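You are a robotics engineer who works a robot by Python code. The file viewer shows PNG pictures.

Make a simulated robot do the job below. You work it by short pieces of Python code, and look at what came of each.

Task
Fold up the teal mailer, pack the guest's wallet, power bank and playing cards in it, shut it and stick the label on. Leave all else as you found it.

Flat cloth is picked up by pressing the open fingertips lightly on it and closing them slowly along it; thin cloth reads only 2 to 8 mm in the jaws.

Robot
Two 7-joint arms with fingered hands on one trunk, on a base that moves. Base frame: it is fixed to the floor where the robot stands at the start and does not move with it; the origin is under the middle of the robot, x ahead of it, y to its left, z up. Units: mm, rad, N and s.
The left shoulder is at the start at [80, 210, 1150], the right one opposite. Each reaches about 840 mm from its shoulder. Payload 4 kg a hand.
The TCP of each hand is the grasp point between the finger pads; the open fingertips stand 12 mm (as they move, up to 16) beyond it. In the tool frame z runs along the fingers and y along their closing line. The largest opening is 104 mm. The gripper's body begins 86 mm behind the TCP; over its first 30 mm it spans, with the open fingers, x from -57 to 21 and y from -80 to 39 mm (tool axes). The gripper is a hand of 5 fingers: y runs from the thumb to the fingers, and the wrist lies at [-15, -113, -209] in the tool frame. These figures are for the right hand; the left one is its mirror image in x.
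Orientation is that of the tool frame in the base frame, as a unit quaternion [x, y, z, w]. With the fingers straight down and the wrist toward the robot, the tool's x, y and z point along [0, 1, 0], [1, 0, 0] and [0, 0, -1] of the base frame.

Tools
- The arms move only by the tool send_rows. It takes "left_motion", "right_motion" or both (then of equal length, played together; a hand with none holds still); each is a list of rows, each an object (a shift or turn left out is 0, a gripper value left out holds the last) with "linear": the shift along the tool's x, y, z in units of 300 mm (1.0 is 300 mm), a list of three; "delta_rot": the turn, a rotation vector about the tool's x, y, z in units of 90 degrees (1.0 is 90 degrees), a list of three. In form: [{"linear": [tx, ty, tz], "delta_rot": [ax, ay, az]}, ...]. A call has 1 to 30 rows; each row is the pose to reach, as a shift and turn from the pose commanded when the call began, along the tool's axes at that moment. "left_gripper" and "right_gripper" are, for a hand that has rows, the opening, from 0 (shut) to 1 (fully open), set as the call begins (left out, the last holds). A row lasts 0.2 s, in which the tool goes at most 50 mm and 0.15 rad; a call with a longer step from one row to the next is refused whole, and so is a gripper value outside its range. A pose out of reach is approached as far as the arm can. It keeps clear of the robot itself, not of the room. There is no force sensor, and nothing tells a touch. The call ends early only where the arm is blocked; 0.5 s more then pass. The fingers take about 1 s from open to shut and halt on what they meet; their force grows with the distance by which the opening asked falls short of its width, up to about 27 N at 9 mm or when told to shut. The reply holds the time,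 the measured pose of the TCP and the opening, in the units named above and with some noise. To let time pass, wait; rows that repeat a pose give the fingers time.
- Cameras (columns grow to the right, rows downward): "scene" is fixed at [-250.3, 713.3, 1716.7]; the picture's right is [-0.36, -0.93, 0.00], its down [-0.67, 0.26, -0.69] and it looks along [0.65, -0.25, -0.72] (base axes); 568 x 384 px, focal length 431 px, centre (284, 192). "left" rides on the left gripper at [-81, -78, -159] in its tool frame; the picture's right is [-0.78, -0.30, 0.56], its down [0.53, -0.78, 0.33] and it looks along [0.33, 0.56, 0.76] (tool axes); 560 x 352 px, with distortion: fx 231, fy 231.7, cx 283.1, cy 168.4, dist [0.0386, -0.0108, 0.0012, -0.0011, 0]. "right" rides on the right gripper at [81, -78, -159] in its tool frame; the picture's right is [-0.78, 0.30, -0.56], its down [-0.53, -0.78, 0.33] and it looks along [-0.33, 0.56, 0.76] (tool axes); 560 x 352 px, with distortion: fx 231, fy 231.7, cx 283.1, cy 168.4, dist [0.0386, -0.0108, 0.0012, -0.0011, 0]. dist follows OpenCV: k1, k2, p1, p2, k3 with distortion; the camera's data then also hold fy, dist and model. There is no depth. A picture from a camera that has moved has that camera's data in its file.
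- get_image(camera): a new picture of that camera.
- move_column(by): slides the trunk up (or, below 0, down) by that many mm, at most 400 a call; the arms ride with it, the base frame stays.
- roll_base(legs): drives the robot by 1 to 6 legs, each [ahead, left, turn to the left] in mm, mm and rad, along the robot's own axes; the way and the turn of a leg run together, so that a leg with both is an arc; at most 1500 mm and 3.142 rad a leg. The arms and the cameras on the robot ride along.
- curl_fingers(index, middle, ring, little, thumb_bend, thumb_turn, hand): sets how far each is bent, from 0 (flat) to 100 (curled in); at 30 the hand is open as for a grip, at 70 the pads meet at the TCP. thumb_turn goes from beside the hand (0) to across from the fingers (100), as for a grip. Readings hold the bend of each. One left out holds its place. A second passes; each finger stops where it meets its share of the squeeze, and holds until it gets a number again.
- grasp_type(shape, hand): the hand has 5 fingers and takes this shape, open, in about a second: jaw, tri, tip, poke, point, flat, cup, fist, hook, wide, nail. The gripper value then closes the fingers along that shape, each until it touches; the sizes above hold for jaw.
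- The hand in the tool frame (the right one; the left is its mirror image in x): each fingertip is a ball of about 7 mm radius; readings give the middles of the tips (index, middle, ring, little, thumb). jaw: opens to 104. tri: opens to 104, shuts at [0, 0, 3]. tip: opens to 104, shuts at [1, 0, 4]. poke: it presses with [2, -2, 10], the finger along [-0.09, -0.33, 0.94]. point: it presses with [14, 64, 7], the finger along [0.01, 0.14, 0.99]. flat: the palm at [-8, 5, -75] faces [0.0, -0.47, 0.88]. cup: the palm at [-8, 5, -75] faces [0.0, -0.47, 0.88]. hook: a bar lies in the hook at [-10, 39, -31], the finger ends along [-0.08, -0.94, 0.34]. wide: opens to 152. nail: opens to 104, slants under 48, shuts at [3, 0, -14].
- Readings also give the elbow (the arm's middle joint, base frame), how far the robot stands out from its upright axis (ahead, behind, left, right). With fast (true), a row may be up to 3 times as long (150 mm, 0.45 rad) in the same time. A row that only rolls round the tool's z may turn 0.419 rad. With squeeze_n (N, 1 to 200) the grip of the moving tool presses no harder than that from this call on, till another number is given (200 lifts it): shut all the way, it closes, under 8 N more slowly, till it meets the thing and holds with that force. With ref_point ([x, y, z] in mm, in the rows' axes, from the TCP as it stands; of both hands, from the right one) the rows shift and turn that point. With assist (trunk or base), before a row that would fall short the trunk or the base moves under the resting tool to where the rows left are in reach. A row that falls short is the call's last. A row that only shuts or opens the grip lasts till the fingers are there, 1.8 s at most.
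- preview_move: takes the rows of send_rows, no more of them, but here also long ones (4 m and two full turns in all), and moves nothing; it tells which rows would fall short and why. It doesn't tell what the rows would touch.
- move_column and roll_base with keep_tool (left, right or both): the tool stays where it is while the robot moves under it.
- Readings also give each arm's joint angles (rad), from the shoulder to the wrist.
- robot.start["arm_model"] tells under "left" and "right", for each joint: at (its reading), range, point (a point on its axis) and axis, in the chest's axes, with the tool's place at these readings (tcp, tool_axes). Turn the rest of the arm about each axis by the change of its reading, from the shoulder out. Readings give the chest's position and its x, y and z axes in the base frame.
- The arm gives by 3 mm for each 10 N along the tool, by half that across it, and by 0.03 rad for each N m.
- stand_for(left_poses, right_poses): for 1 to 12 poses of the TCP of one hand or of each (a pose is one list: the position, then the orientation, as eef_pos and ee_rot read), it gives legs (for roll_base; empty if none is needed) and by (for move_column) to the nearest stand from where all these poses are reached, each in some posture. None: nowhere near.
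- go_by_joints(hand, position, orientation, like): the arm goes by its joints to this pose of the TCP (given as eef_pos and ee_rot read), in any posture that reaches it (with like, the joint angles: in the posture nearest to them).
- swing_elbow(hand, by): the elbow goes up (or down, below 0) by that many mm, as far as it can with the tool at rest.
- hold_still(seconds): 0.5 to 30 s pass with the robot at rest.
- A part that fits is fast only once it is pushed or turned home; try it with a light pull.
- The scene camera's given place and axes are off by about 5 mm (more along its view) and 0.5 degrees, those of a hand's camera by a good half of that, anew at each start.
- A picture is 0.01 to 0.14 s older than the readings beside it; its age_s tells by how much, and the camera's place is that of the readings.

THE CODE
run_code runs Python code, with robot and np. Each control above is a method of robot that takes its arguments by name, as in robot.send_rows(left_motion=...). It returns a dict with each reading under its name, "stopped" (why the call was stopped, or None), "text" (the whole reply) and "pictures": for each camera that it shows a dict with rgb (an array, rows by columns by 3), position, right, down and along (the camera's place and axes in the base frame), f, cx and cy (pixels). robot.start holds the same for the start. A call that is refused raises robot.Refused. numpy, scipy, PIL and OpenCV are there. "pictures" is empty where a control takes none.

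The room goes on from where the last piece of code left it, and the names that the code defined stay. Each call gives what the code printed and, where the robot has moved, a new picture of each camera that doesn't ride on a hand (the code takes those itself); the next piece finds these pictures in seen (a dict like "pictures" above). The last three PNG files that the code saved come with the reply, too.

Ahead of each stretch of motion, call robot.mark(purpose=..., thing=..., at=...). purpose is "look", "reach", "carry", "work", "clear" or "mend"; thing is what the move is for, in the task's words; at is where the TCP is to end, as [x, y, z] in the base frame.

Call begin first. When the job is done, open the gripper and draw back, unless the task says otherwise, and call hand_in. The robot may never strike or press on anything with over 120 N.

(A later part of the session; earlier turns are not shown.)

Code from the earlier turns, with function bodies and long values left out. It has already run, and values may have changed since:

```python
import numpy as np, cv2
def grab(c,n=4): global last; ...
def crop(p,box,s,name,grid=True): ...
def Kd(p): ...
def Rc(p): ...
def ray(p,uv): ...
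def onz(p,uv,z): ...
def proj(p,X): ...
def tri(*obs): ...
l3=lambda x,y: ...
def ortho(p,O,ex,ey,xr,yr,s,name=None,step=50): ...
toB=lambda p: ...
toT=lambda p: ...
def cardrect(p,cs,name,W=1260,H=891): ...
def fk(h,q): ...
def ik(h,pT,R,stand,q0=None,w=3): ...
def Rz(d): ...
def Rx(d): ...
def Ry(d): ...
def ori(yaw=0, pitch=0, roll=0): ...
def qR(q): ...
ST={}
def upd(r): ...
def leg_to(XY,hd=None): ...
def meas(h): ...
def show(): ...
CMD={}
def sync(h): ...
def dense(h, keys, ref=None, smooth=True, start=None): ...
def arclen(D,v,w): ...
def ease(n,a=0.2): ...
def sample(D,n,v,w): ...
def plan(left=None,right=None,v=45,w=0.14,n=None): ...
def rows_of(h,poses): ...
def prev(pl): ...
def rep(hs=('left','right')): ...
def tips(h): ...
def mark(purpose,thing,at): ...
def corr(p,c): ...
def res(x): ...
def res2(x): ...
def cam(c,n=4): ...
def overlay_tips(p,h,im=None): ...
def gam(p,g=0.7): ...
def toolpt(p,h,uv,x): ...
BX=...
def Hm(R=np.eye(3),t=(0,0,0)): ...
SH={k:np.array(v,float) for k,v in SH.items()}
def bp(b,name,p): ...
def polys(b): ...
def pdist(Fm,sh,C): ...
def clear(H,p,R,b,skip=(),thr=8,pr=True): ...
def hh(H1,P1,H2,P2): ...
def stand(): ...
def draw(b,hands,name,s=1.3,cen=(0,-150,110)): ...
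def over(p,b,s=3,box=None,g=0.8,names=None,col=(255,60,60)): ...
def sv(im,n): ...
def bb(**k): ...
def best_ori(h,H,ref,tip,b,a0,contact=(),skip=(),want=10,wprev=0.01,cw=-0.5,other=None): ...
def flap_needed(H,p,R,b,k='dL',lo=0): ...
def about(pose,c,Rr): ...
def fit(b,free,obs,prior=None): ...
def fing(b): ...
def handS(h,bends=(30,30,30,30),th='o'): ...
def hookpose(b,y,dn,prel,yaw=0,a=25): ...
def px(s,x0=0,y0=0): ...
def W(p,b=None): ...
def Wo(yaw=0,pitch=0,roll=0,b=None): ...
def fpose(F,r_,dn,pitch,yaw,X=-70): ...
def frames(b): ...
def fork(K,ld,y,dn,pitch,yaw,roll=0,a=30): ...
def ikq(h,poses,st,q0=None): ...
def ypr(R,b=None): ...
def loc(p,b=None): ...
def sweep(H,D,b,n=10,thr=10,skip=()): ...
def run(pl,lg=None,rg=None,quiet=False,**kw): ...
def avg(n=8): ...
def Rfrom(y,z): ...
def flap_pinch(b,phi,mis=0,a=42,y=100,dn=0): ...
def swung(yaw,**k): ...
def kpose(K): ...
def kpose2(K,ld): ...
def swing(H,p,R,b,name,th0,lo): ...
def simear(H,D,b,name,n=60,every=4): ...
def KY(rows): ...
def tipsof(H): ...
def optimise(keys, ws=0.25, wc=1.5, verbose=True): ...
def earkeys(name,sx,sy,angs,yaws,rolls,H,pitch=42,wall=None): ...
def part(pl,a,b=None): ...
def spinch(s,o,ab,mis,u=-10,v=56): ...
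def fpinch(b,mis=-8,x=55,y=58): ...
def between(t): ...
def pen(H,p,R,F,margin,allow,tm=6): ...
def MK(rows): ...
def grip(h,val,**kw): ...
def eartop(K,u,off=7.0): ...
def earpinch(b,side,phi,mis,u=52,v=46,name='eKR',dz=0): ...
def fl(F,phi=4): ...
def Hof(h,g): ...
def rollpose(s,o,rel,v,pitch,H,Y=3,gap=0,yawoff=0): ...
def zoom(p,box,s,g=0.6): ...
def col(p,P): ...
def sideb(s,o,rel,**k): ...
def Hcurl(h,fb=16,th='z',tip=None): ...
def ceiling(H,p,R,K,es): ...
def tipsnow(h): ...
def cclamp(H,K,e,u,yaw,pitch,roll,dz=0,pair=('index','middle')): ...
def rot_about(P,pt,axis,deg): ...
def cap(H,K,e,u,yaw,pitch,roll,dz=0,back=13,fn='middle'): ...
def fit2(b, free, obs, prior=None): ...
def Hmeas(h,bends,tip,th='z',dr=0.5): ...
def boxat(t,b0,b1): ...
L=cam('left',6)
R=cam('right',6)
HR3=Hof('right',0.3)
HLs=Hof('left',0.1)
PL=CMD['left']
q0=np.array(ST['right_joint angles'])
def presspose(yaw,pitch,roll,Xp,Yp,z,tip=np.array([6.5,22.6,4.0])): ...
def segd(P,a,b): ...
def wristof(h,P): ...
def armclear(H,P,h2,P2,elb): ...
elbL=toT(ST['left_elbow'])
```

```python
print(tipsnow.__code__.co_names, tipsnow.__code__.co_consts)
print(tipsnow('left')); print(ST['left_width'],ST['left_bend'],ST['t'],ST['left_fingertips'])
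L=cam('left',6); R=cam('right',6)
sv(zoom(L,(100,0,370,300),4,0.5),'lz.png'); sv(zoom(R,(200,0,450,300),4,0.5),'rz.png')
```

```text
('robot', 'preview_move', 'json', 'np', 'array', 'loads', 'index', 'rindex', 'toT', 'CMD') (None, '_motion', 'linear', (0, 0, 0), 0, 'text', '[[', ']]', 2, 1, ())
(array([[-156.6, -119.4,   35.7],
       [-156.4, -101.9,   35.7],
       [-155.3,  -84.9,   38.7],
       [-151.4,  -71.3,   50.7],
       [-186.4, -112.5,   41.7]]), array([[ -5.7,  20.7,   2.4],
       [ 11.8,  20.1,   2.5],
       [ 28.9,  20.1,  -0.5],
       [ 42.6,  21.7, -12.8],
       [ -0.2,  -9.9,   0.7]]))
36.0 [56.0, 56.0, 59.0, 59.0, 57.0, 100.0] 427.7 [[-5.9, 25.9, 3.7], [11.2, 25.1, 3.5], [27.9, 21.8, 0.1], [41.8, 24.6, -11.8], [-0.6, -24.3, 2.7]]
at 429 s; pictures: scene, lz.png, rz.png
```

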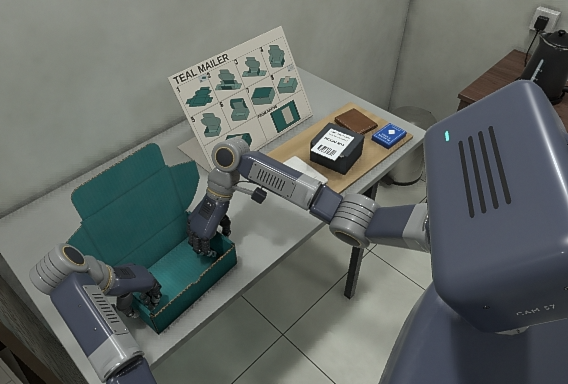

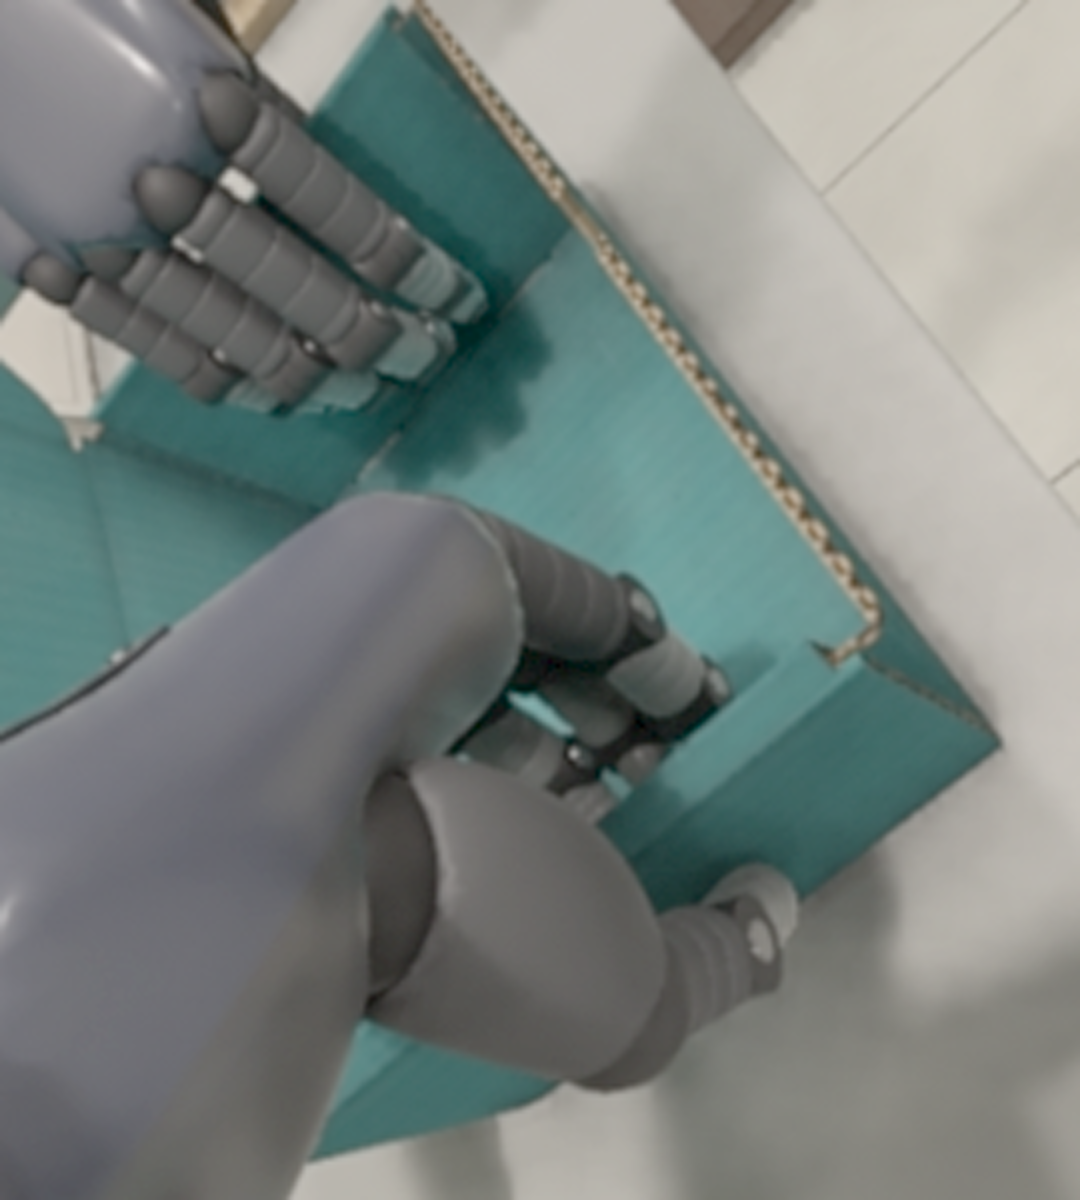

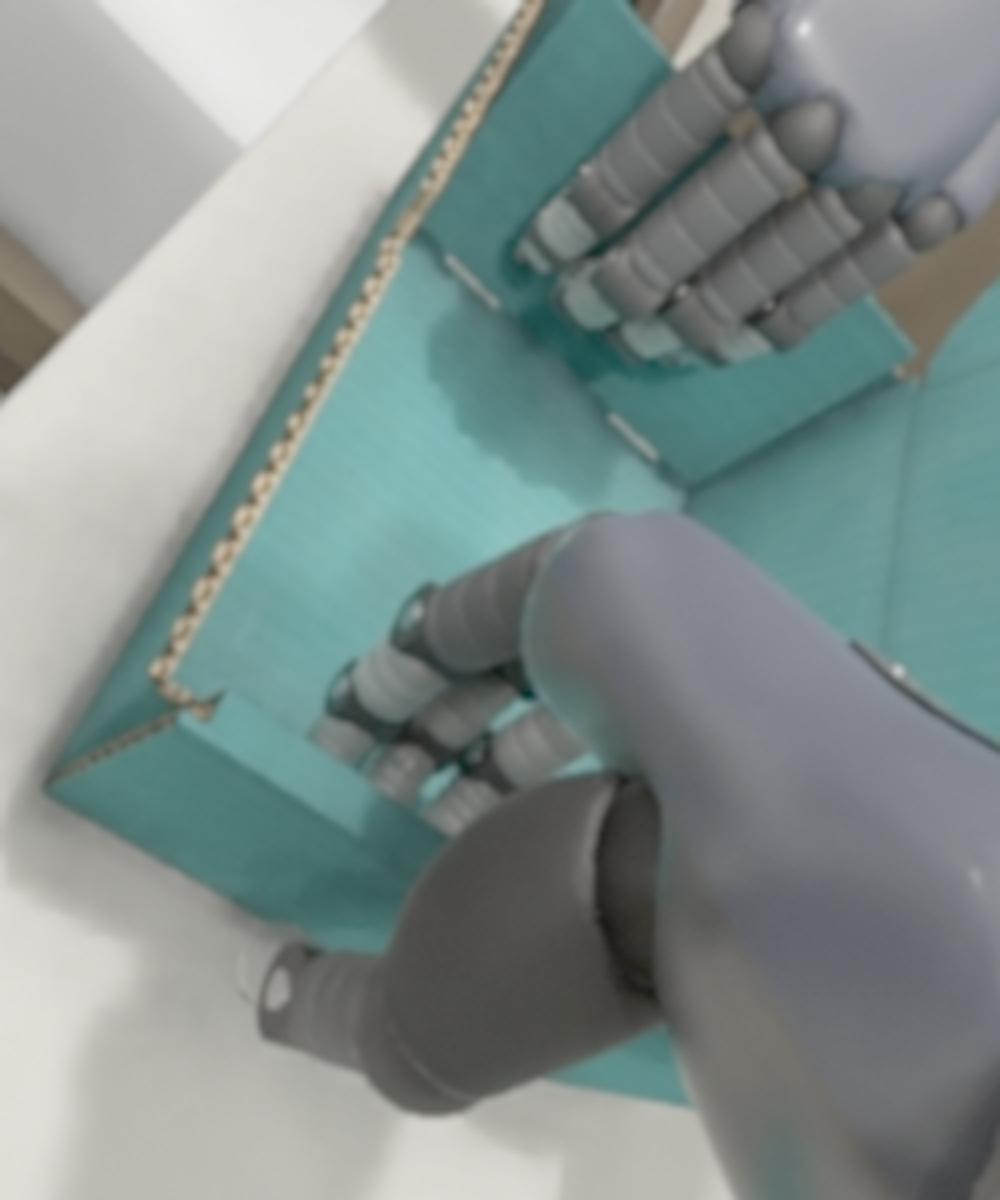

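```python
print(ypr(Wo(12,42,0),BX),ypr(Wo(12,42,0)))
Ph=presspose(13,42,0,-112.5,-68.5,82+7+12)
k0=CMD['right']
keys=[(W([111,-31,75]),Wo(90,-5,0)),(W([103,-38,106]),Wo(86,0,0)),(W([30,-75,120]),Wo(55,20,0)),(W([-70,-92,112]),Wo(24,37,0)),Ph]
D=dense('right',keys)
bs=dict(BX,oL=88.5,sL=80,iL=88)
sweep(HR3,D,bs,n=14,thr=10)
pl=plan(right=D,v=42,w=0.13); print(len(pl['right']))
HLn=Hof('left',0.16)
for P in pl['right'][-7:]: print(np.round(loc(P[0])),hh(HR3,P,HLn,PL),armclear(HR3,P,'left',PL,elbL))
prev(pl)
```

```text
[12. 42.  0.] [16.5 42.   0. ]
   0 [112. -29.  41.] eFR:6(thenar) oR:3(thenar) sR:3(thenar) iR:5(thenar)
   31 [111. -32.  81.] eFR:10(thumb3) oR:7(thumb3) sR:7(thumb3)
   61 [100. -40. 108.] 
   92 [ 88. -48. 113.] 
   123 [ 73. -57. 117.] 
   153 [ 58. -64. 119.] 
   184 [ 41. -71. 120.] 
   215 [ 24. -77. 120.] 
   246 [  4. -82. 119.] 
   276 [-18. -87. 118.] 
   307 [-40. -91. 116.] 
   338 [-62. -92. 113.] 
   368 [-82. -91. 106.] 
   399 [-102.  -86.   89.] F:7(thumb3)
15
[  2. -83. 119.] (50, np.str_('index3'), np.str_('palm')) (144, 'index1')
[-20. -88. 118.] (35, np.str_('index3'), np.str_('palm')) (126, 'index1')
[-42. -91. 116.] (23, np.str_('index3'), np.str_('palm')) (109, 'index1')
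[-64. -92. 113.] (14, np.str_('middle3'), np.str_('palm')) (90, 'palm')
[-81. -91. 107.] (6, np.str_('middle3'), np.str_('palm')) (60, 'camera')
[-94. -88.  96.] (3, np.str_('ring3'), np.str_('palm')) (34, 'camera')
[-102.  -86.   89.] (1, np.str_('ring3'), np.str_('palm')) (18, 'camera')
preview 15 rows: every row is in reach
right fingertips at the last pose, as now bent (base frame): [[250.0, 813.0, 942.0], [261.0, 800.0, 941.0], [270.0, 787.0, 945.0], [274.0, 770.0, 955.0], [228.0, 785.0, 912.0]]
at 429 s; pictures: scene
```

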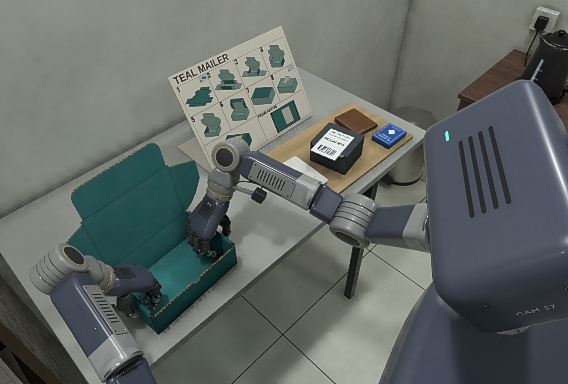

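```python
YP,PP=6,44
Ph=presspose(YP,PP,0,-112.5,-69.5,82+7+7)
Pa=presspose(YP+8,PP-3,0,-88,-84,82+7+24)
keys=[(W([110,-31,75]),Wo(90,-5,0)),(W([103,-38,106]),Wo(86,0,0)),(W([25,-82,120]),Wo(52,22,0)),Pa,Ph]
D=dense('right',keys)
sweep(HR3,D,bs,n=20,thr=10)
pl=plan(right=D,v=42,w=0.135); print(len(pl['right']))
for P in pl['right'][-7:]+[presspose(YP,PP,0,-112.5,-69.5,88)]: print(np.round(loc(P[0])),hh(HR3,P,HLn,PL),armclear(HR3,P,'left',PL,elbL)); clear(HR3,P[0],P[1],bs,thr=8)
prev(pl)
```

```text
0 [112. -29.  41.] eFR:6(thenar) oR:3(thenar) sR:3(thenar) iR:5(thenar)
   21 [110. -31.  70.] eFR:10(thumb3) oR:7(thumb3) sR:8(thumb3)
   42 [106. -36. 100.] 
   63 [ 98. -42. 109.] 
   84 [ 89. -49. 112.] 
   105 [ 79. -55. 115.] 
   126 [ 69. -62. 117.] 
   147 [ 57. -68. 119.] 
   168 [ 45. -74. 119.] 
   189 [ 33. -79. 120.] 
   210 [ 22. -83. 120.] 
   231 [ 10. -87. 119.] 
   252 [ -2. -91. 118.] 
   273 [-15. -95. 116.] 
   294 [-28. -98. 114.] 
   315 [ -41. -100.  111.] 
   336 [ -55. -102.  107.] 
   357 [ -70. -102.  103.] 
   378 [-86. -99.  97.] 
   399 [-104.  -88.   83.] F:9(thumb3) oL:9(index3) sL:6(index3) iL:6(index3)
16
[ -7. -92. 118.] (48, np.str_('index3'), np.str_('palm')) (139, 'index1')
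[-24. -97. 115.] (38, np.str_('index3'), np.str_('palm')) (125, 'index1')
[ -42. -100.  111.] (29, np.str_('index3'), np.str_('palm')) (110, 'palm')
[ -62. -102.  106.] (23, np.str_('index3'), np.str_('palm')) (76, 'camera')
[ -79. -101.  100.] (18, np.str_('middle3'), np.str_('palm')) (41, 'camera')
[-94. -94.  91.] (11, np.str_('middle3'), np.str_('palm')) (13, 'camera')
[-104.  -88.   83.] (8, np.str_('ring3'), np.str_('palm')) (-4, 'camera')
[-104.  -88.   75.] (10, np.str_('ring3'), np.str_('index1')) (0, 'camera')
preview 16 rows: every row is in reach
right fingertips at the last pose, as now bent (base frame): [[249.0, 812.0, 937.0], [258.0, 798.0, 936.0], [266.0, 784.0, 940.0], [267.0, 767.0, 950.0], [225.0, 788.0, 906.0]]
at 429 s; pictures: scene
```

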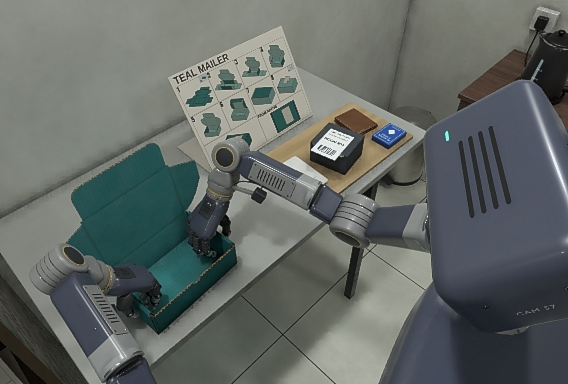

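```python
YP,PP=8.5,44
Ph=presspose(YP,PP,0,-112.5,-69.5,82+7+7)
keys[-1]=Ph
pl=plan(right=dense('right',keys),v=42,w=0.135)
mark('reach','mailer left wall top',Ph[0])
run(pl)
print([np.round(loc(t),1) for t in tips('right')],[np.round(loc(t),1) for t in tips('left')])
L=cam('left',6); R=cam('right',6); S=cam('scene',4)
sv(over(L,bs,5,(200,60,400,260),0.6),'lz.png'); sv(over(R,bs,2),'r2.png'); sv(over(S,bs,4,(60,100,360,384)),'s4.png')
```

```text
right at [-158.9 -172.8   82.3] err [ 0.7 -1.2 -0.9] rot err deg [-0.2 -0.1  0.1] w 31.5 elb [ 167.2 -516.8   73. ] q [-0.69, 0.39, -0.41, 1.43, -1.06, -0.95, 1.19]
[array([-112.1,  -70.7,   95.1]), array([-94.8, -68.7,  94.2]), array([-78.2, -67.8,  98.7]), array([-62.1, -73.5, 108.7]), array([-100. , -103.1,   63.9])] [array([-94.9, -35.1,  34. ]), array([-94.1, -18.2,  34.2]), array([-95.7,  -2.6,  39.1]), array([-91.2,  12.1,  51.6]), array([-133.6,  -24.8,   41.1])]
at 433 s; pictures: scene, lz.png, r2.png, s4.png
```

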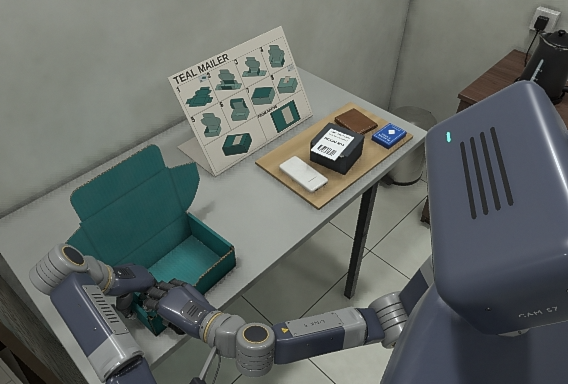

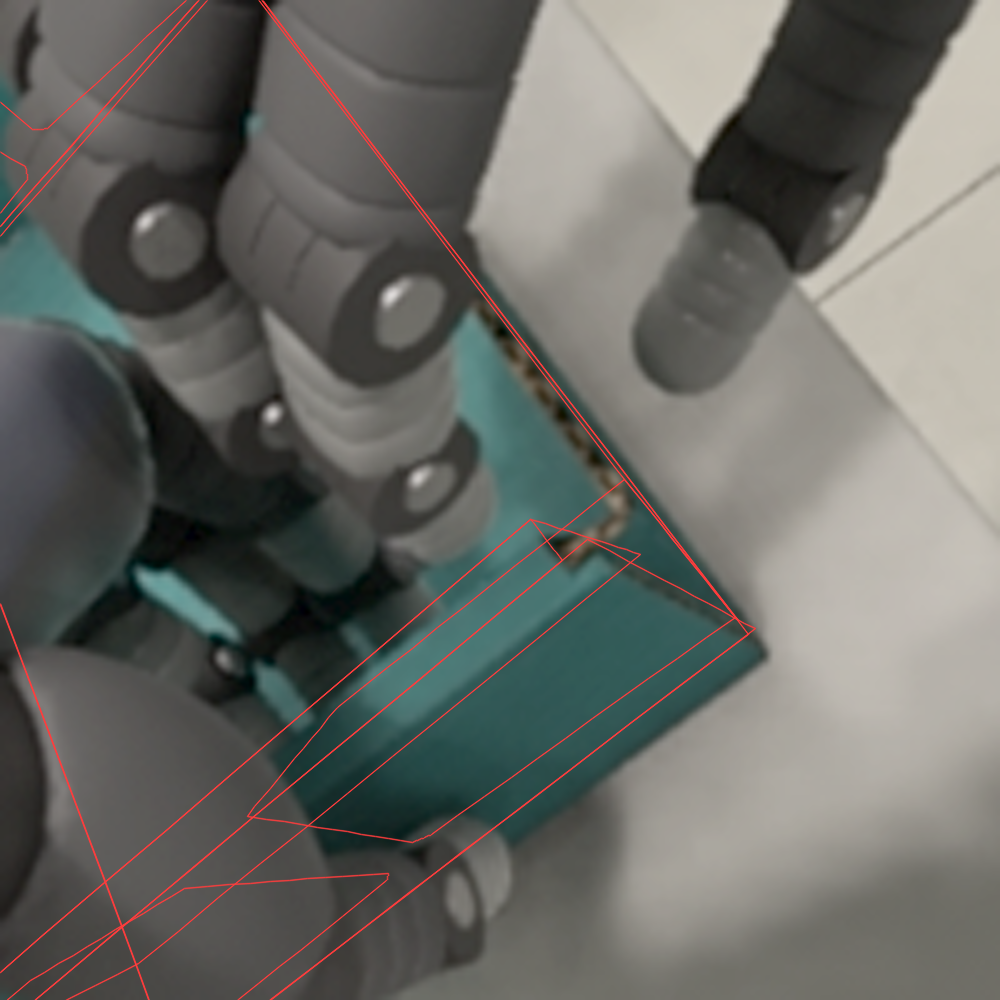

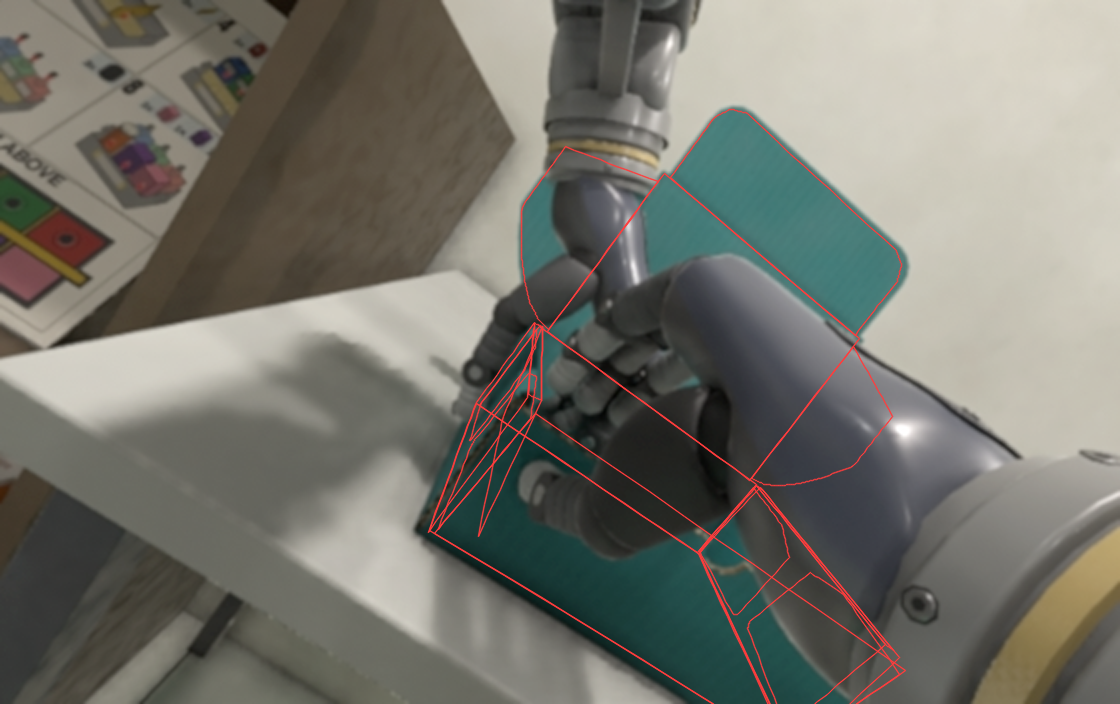

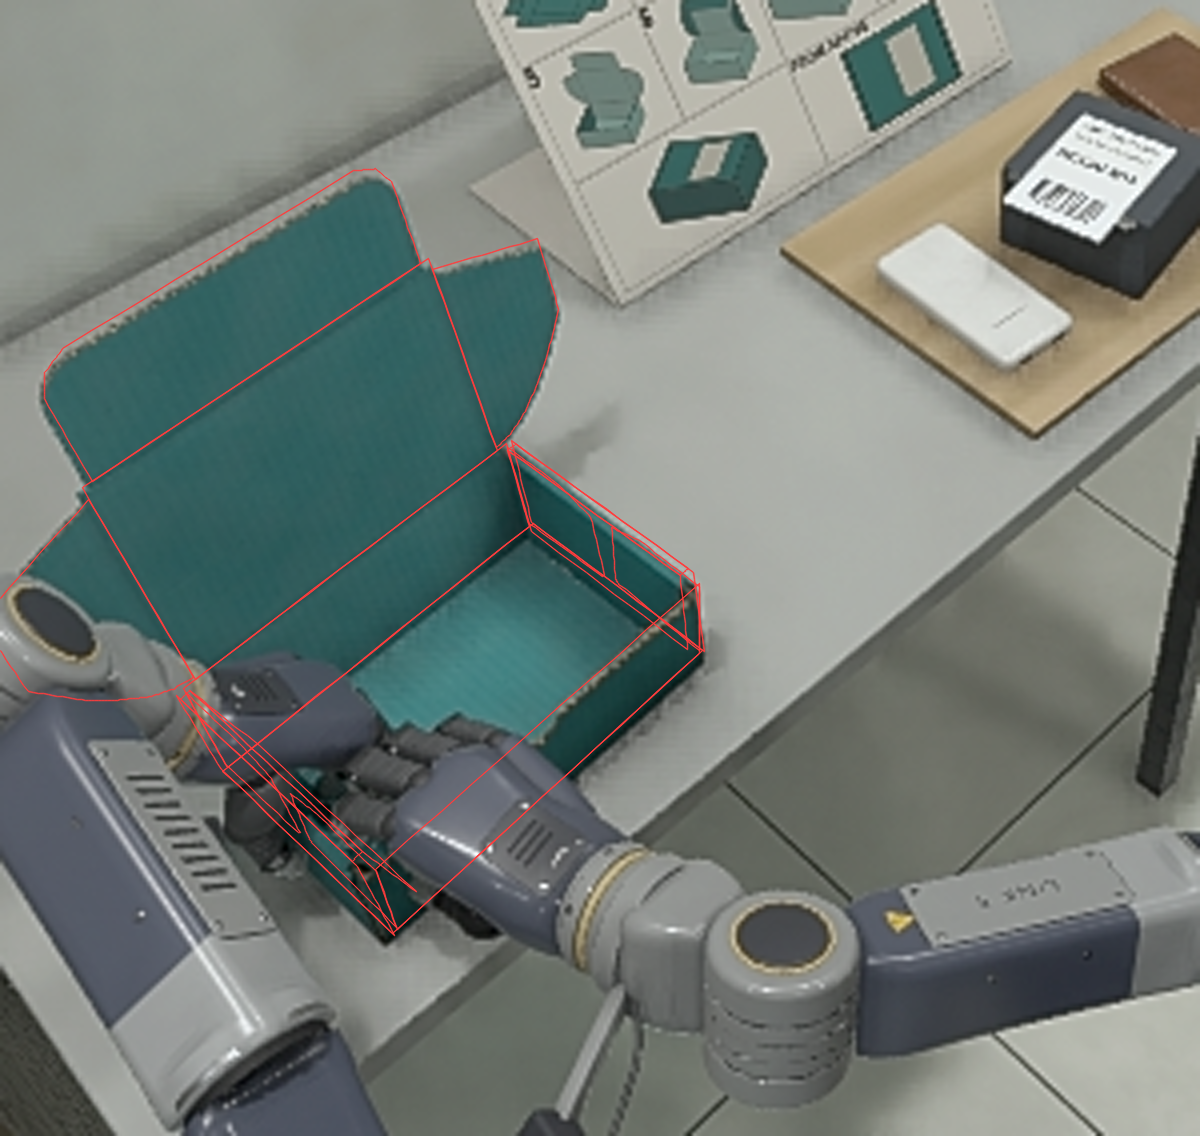

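```python
import time
for i in range(6):
    a,b_=tipsnow('left'); print(np.round(b_[[0,1,2,4],1],1)); time.sleep(0.3)
L=cam('left',3); R=cam('right',3)
sv(over(L,bs,5,(200,60,400,260),0.6),'lz.png'); sv(over(R,bs,6,(180,130,340,290),0.5),'rz.png')
print(np.round(tipsnow('left')[1][[0,1,2,4],1],1))
```

```text
[ 23.1  21.2  16.6 -16.9]
[ 23.1  21.2  16.6 -16.9]
[ 23.1  21.2  16.6 -16.9]
[ 23.1  21.2  16.6 -16.9]
[ 23.1  21.2  16.6 -16.9]
[ 23.1  21.2  16.6 -16.9]
[ 23.1  21.2  16.6 -16.9]
at 433 s; pictures: scene, lz.png, rz.png
```

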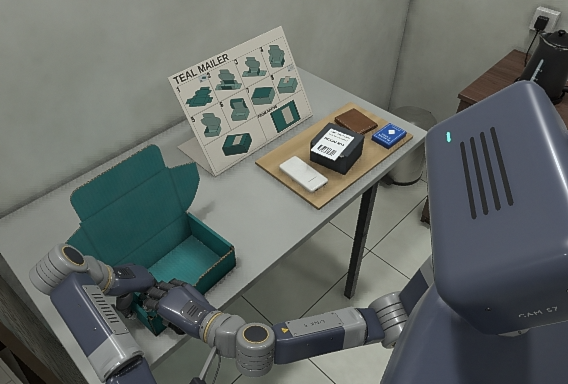

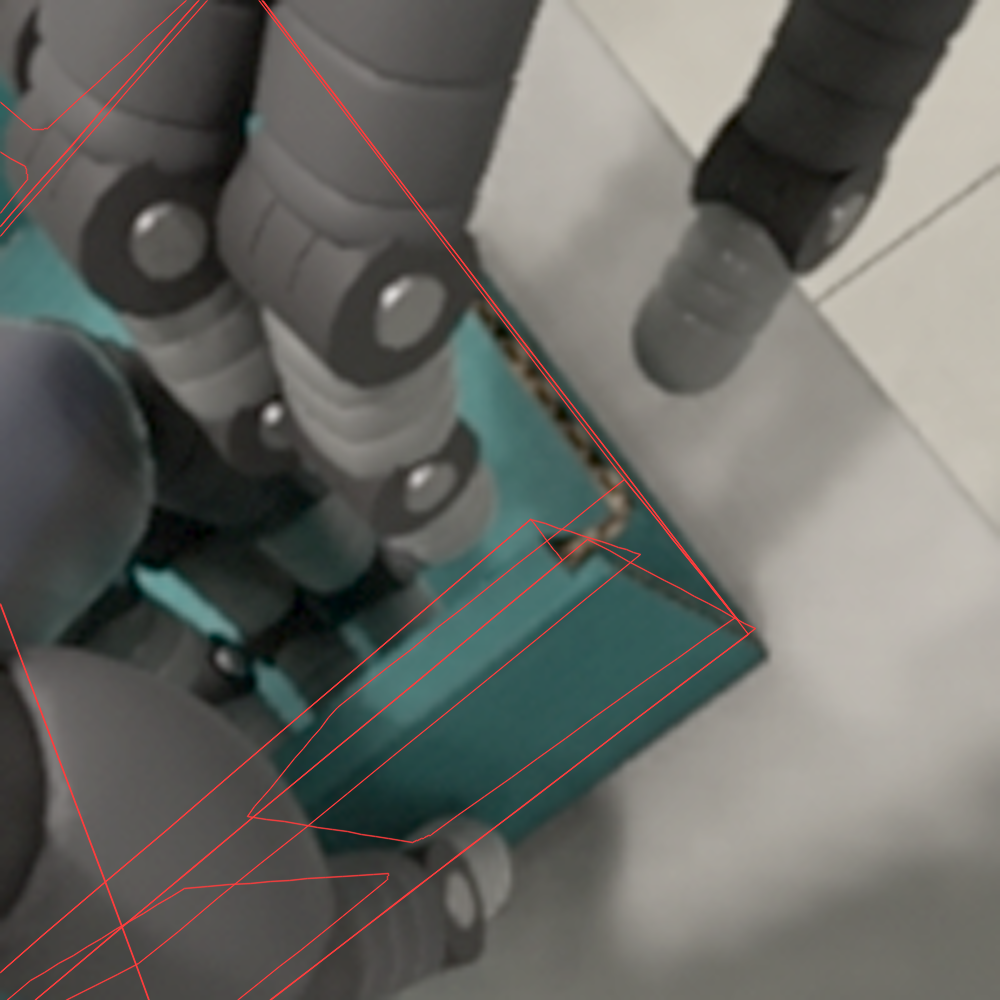

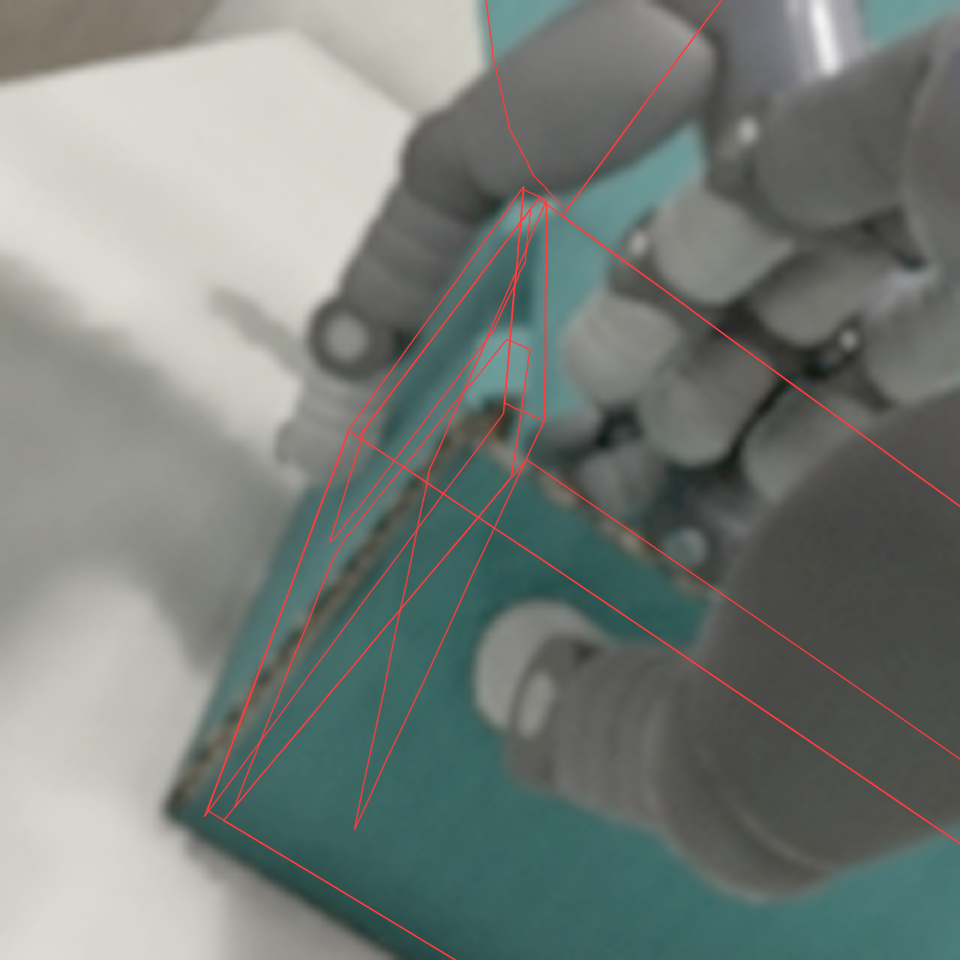

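```python
mark('work','mailer left inner wall',CMD['left'][0])
r=robot.curl_fingers(hand='left',index=66,middle=66,ring=66,little=62,thumb_bend=62); upd(r)
print(r['left_bend'],r['left_fingertips'],r['t'])
L=cam('left',4); R=cam('right',4)
print(np.round(tipsnow('left')[1][[0,1,2,4],1],1), [np.round(loc(t),1) for t in tipsnow('left')[0]])
sv(zoom(L,(260,120,380,240),8,0.6),'lz.png'); sv(zoom(R,(190,150,320,280),8,0.45),'rz.png')
```

```text
[66.0, 66.0, 66.0, 62.0, 63.0, 100.0] [[-5.1, 12.6, 2.9], [11.3, 12.4, 4.2], [27.2, 13.3, -0.1], [42.0, 19.6, -11.1], [-0.1, -18.4, 3.0]] 434.2
[ 19.   13.9  13.7 -20.5] [array([-98.5, -37.7,  33.7]), array([-100.8,  -17. ,   35.7]), array([-98.4,  -0.1,  39.7]), array([-88.1,  12.5,  50.7]), array([-135.6,  -24.2,   43.7])]
at 434 s; pictures: scene, lz.png, rz.png
```

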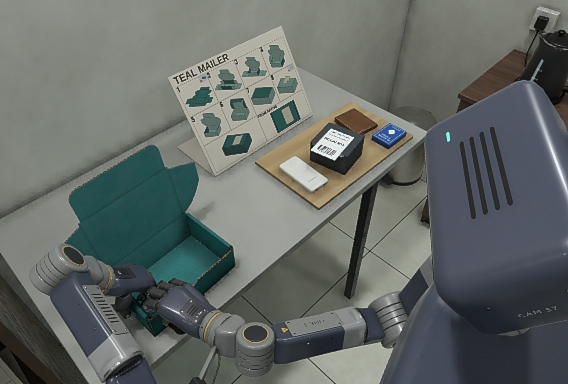

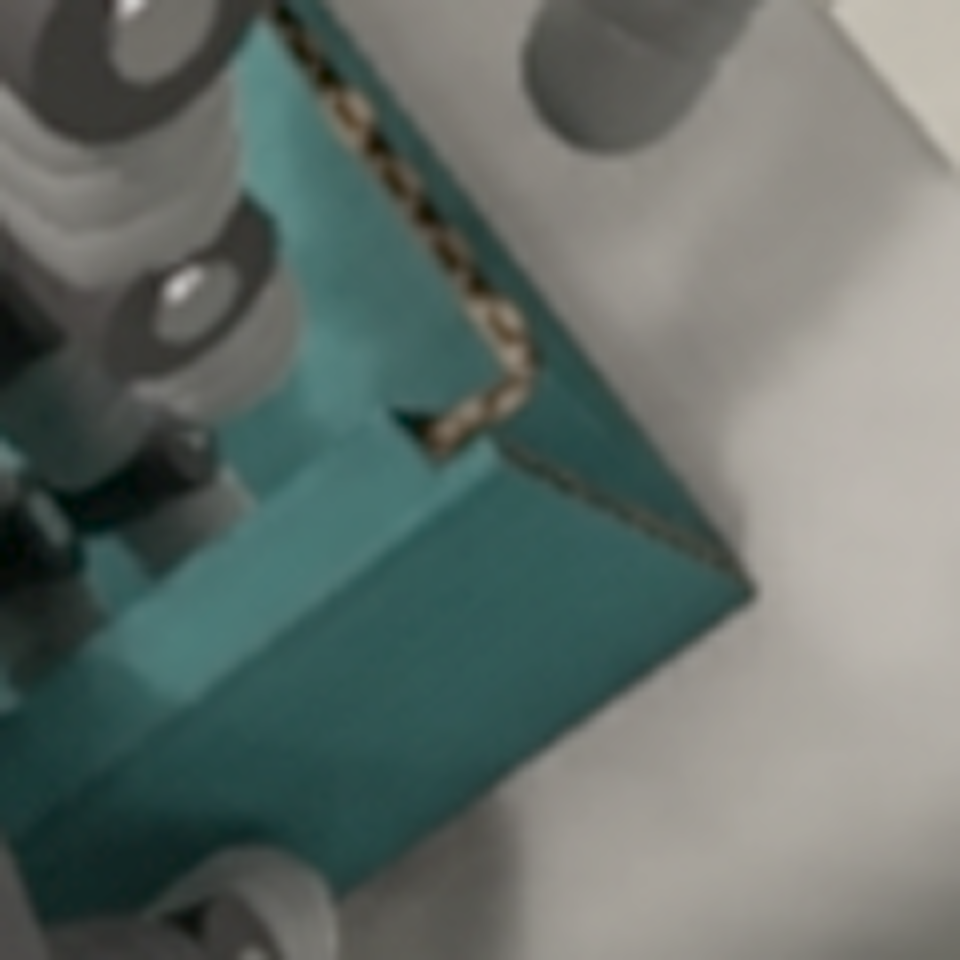

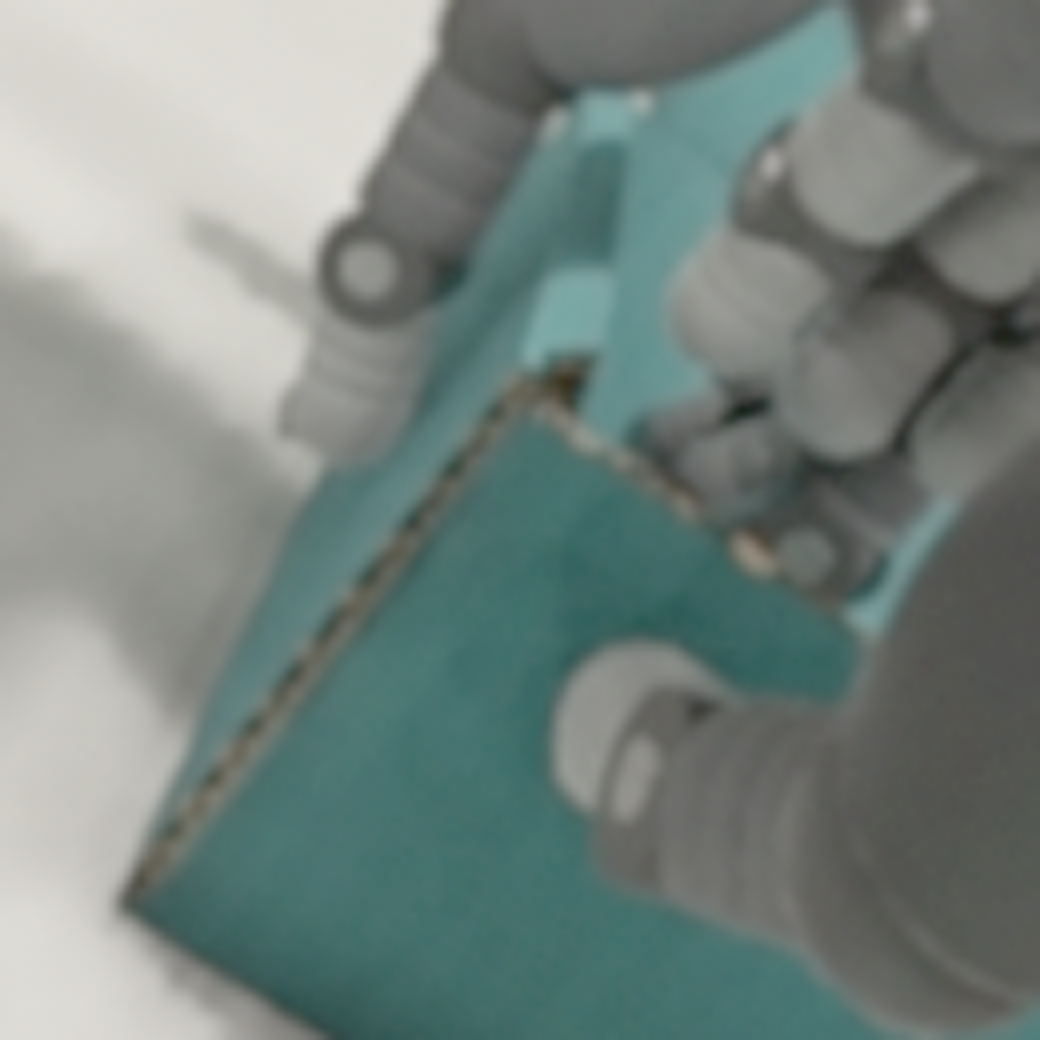

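```python
pl_=px(8,260,120); pr_=px(8,190,150)
def T2(a,b_):
    r=tri((L,pl_(*a)),(R,pr_(*b_))); return r
for n_,a,b_ in [('strip inner',(392,410),(590,357)),('outer top',(495,445),(525,372)),('bottom',(755,592),(120,905)),('index',(232,350),(738,318))]:
    r=T2(a,b_); print(n_,r)
print(tips('right')[0], loc(tips('right')[0]))
```

```text
strip inner (array([241.4, 817.4, 924.5]), [1.1413605168119991, 1.1413605168119951])
outer top (array([235.3, 820.3, 920.2]), [1.056160303472955, 1.056160303473099])
bottom (array([237. , 820.5, 839.4]), [0.675364164274898, 0.675364164275218])
index (array([250.1, 811.5, 935.7]), [1.3264918266632422, 1.3264918266631636])
[-170.1 -155.5   95.3] [-112.4  -70.5   95.3]
at 434 s; pictures: none, as the robot has not moved
```

```python
def T2(a,b_): return loc(toT(tri((L,pl_(*a)),(R,pr_(*b_)))[0]))
for n_,a,b_ in [('strip inner',(392,410),(590,357)),('outer top',(495,445),(525,372)),('bottom',(755,592),(120,905)),('index',(232,350),(738,318))]:
    print(n_,T2(a,b_))
```

```text
strip inner [-120.5  -73.    83.2]
outer top [-126.   -77.    78.9]
bottom [-125.3  -75.4   -1.9]
index [-111.1  -68.2   94.4]
at 434 s; pictures: none, as the robot has not moved
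```

```python
P1=presspose(YP,PP,0,-121.0,-68.0,94.5); P2=presspose(YP,PP,0,-121.3,-68.0,83.5)
pl=plan(right=dense('right',[P1,P2]),n=5)
print([np.round(loc(p[0]+p[1]@np.array([6.5,22.6,4])),1) for p in pl['right']])
mark('work','mailer left wall top',P2[0])
run(pl)
print([np.round(loc(t),1) for t in tips('right')],[np.round(loc(t),1) for t in tips('left')])
L=cam('left',4); R=cam('right',4)
sv(zoom(L,(260,120,380,240),8,0.6),'lz.png'); sv(zoom(R,(190,150,320,280),8,0.45),'rz.png')
```

```text
[array([-115.7,  -68.9,   95.9]), array([-120.2,  -68.1,   95.1]), array([-121.2,  -68. ,   91. ]), array([-121.3,  -68. ,   86.5]), array([-121.3,  -68. ,   83.5])]
right at [-171.6 -170.1   72.7] err [-3.1  0.7  2. ] rot err deg [0.2 0.1 0.4] w 32.1 elb [ 162.3 -515.5   77.7] q [-0.7, 0.41, -0.41, 1.36, -1.09, -0.94, 1.25]
[array([-124.1,  -64.4,   87.6]), array([-107.3,  -65. ,   84.8]), array([-90.7, -64. ,  89.2]), array([-74.6, -69.7,  99.1]), array([-112.4,  -99.2,   54.2])] [array([-103.9,  -33.7,   35.1]), array([-101.6,  -17.1,   35.1]), array([-98.2,  -1.5,  39.3]), array([-88.7,  12.2,  49.3]), array([-134.2,  -24.5,   40.7])]
at 436 s; pictures: scene, lz.png, rz.png
```

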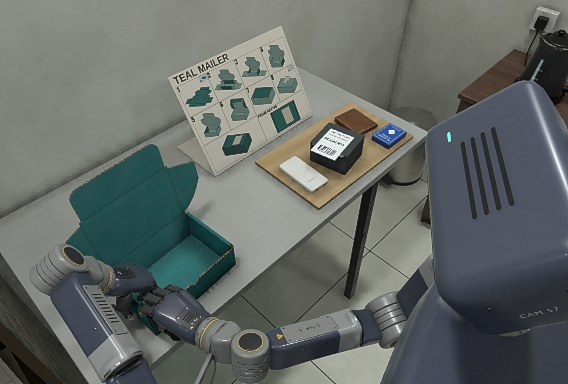

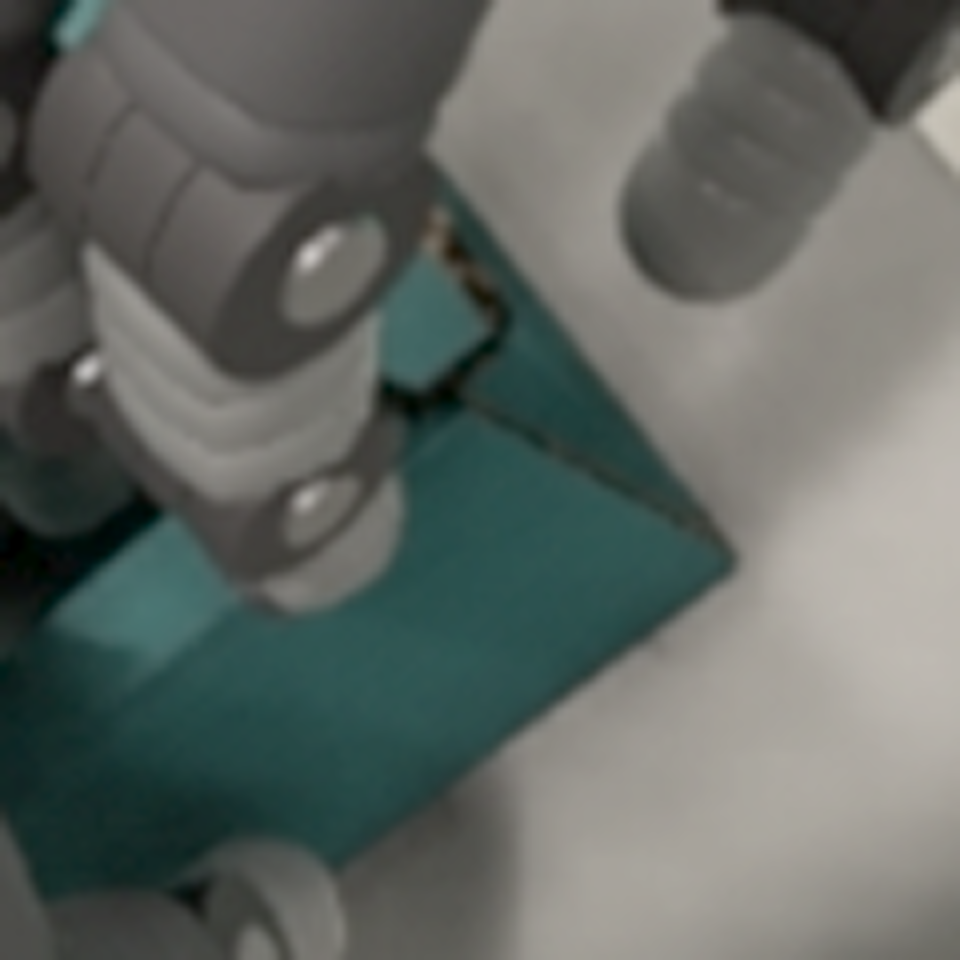

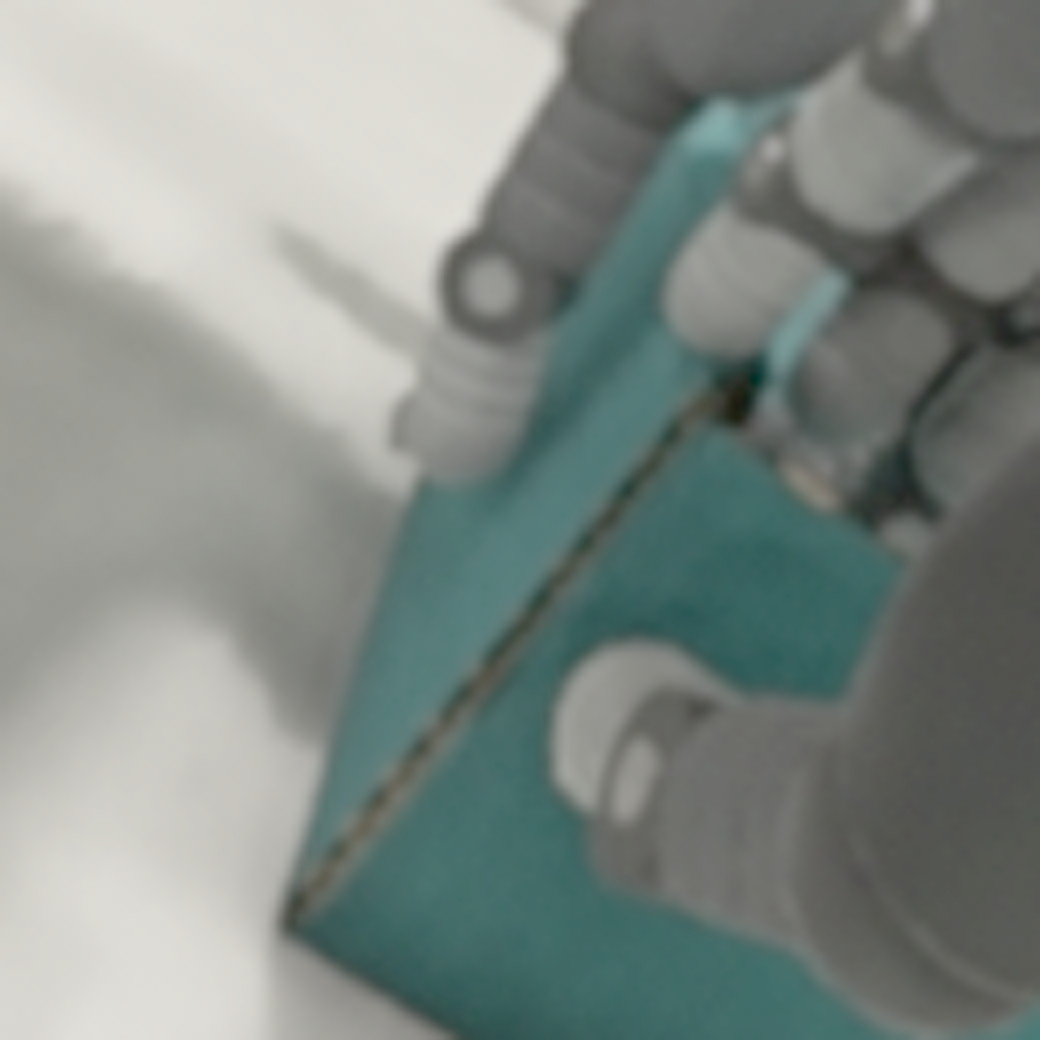

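```python
for n_,a,b_ in [('strip inner',(372,378),(765,372)),('outer top',(462,392),(708,395)),('bottom',(737,565),(287,928)),('index',(322,525),(735,290))]:
    print(n_,T2(a,b_))
print([np.round(loc(t),1) for t in tipsnow('right')[0]],[np.round(loc(t),1) for t in tipsnow('left')[0]])
print(toT(R['position'])-(CMD['right'][0]+CMD['right'][1]@np.array([81,-78,-159.])))
```

```text
strip inner [-117.3  -72.2   82.7]
outer top [-121.4  -76.3   78.1]
bottom [-121.8  -74.8   -2.3]
index [-124.5  -63.6   85.9]
[array([-121.4,  -65. ,   83.7]), array([-104.4,  -65.2,   82.7]), array([-88.3, -64.9,  85.7]), array([-72.4, -71.3,  95.7]), array([-110.6,  -99.4,   51.7])] [array([-103.2,  -33.9,   35.7]), array([-100.8,  -17. ,   35.7]), array([-98.4,  -0.1,  39.7]), array([-88.1,  12.5,  50.7]), array([-133.3,  -24.3,   40.7])]
[-2.6 -1.6  1.1]
at 436 s; pictures: scene
```

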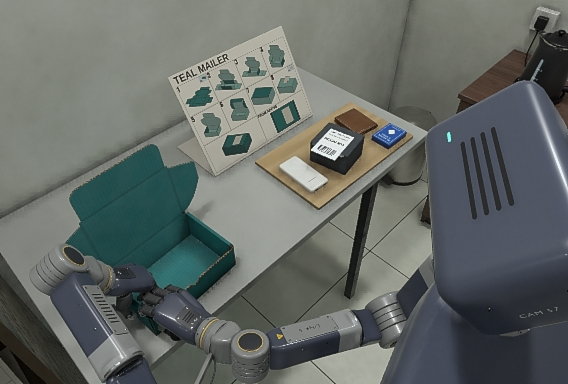

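```python
P1=presspose(YP,PP,0,-120.5,-68.0,91.5); P2=presspose(YP,PP,0,-117.5,-68.0,94)
pl=plan(right=dense('right',[P1,P2]),n=3)
mark('mend','mailer left wall top',P2[0])
run(pl)
L=cam('left',4); R=cam('right',4)
print([np.round(loc(t),1) for t in tips('right')],[np.round(loc(t),1) for t in tips('left')])
print([np.round(loc(t),1) for t in tipsnow('left')[0]], toT(R['position'])-(CMD['right'][0]+CMD['right'][1]@np.array([81,-78,-159.])))
sv(zoom(L,(260,120,380,240),8,0.6),'lz.png'); sv(zoom(R,(190,150,320,280),8,0.45),'rz.png')
```

```text
right at [-165.8 -169.6   79.8] err [-1.1  0.9 -1.4] rot err deg [ 0.2 -0.1 -0. ] w 30.7 elb [ 162.6 -516.    77.3] q [-0.7, 0.4, -0.41, 1.39, -1.08, -0.95, 1.22]
[array([-116.6,  -69.9,   91. ]), array([-101.4,  -65.1,   91.8]), array([-84.8, -64.2,  96.4]), array([-68.8, -69.9, 106.3]), array([-106.7,  -99.2,   61.4])] [array([-99.5, -33. ,  35.1]), array([-102.3,  -17. ,   35.4]), array([-98.9,  -1.4,  39.6]), array([-89.4,  12.3,  49.6]), array([-134.8,  -24.2,   40.8])]
[array([-99.2, -32.7,  34.7]), array([-100.8,  -17. ,   35.7]), array([-98.4,  -0.1,  39.7]), array([-88.1,  12.5,  50.7]), array([-133.3,  -24.3,   40.7])] [-0.8 -0.9 -0.5]
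at 437 s; pictures: scene, lz.png, rz.png
```

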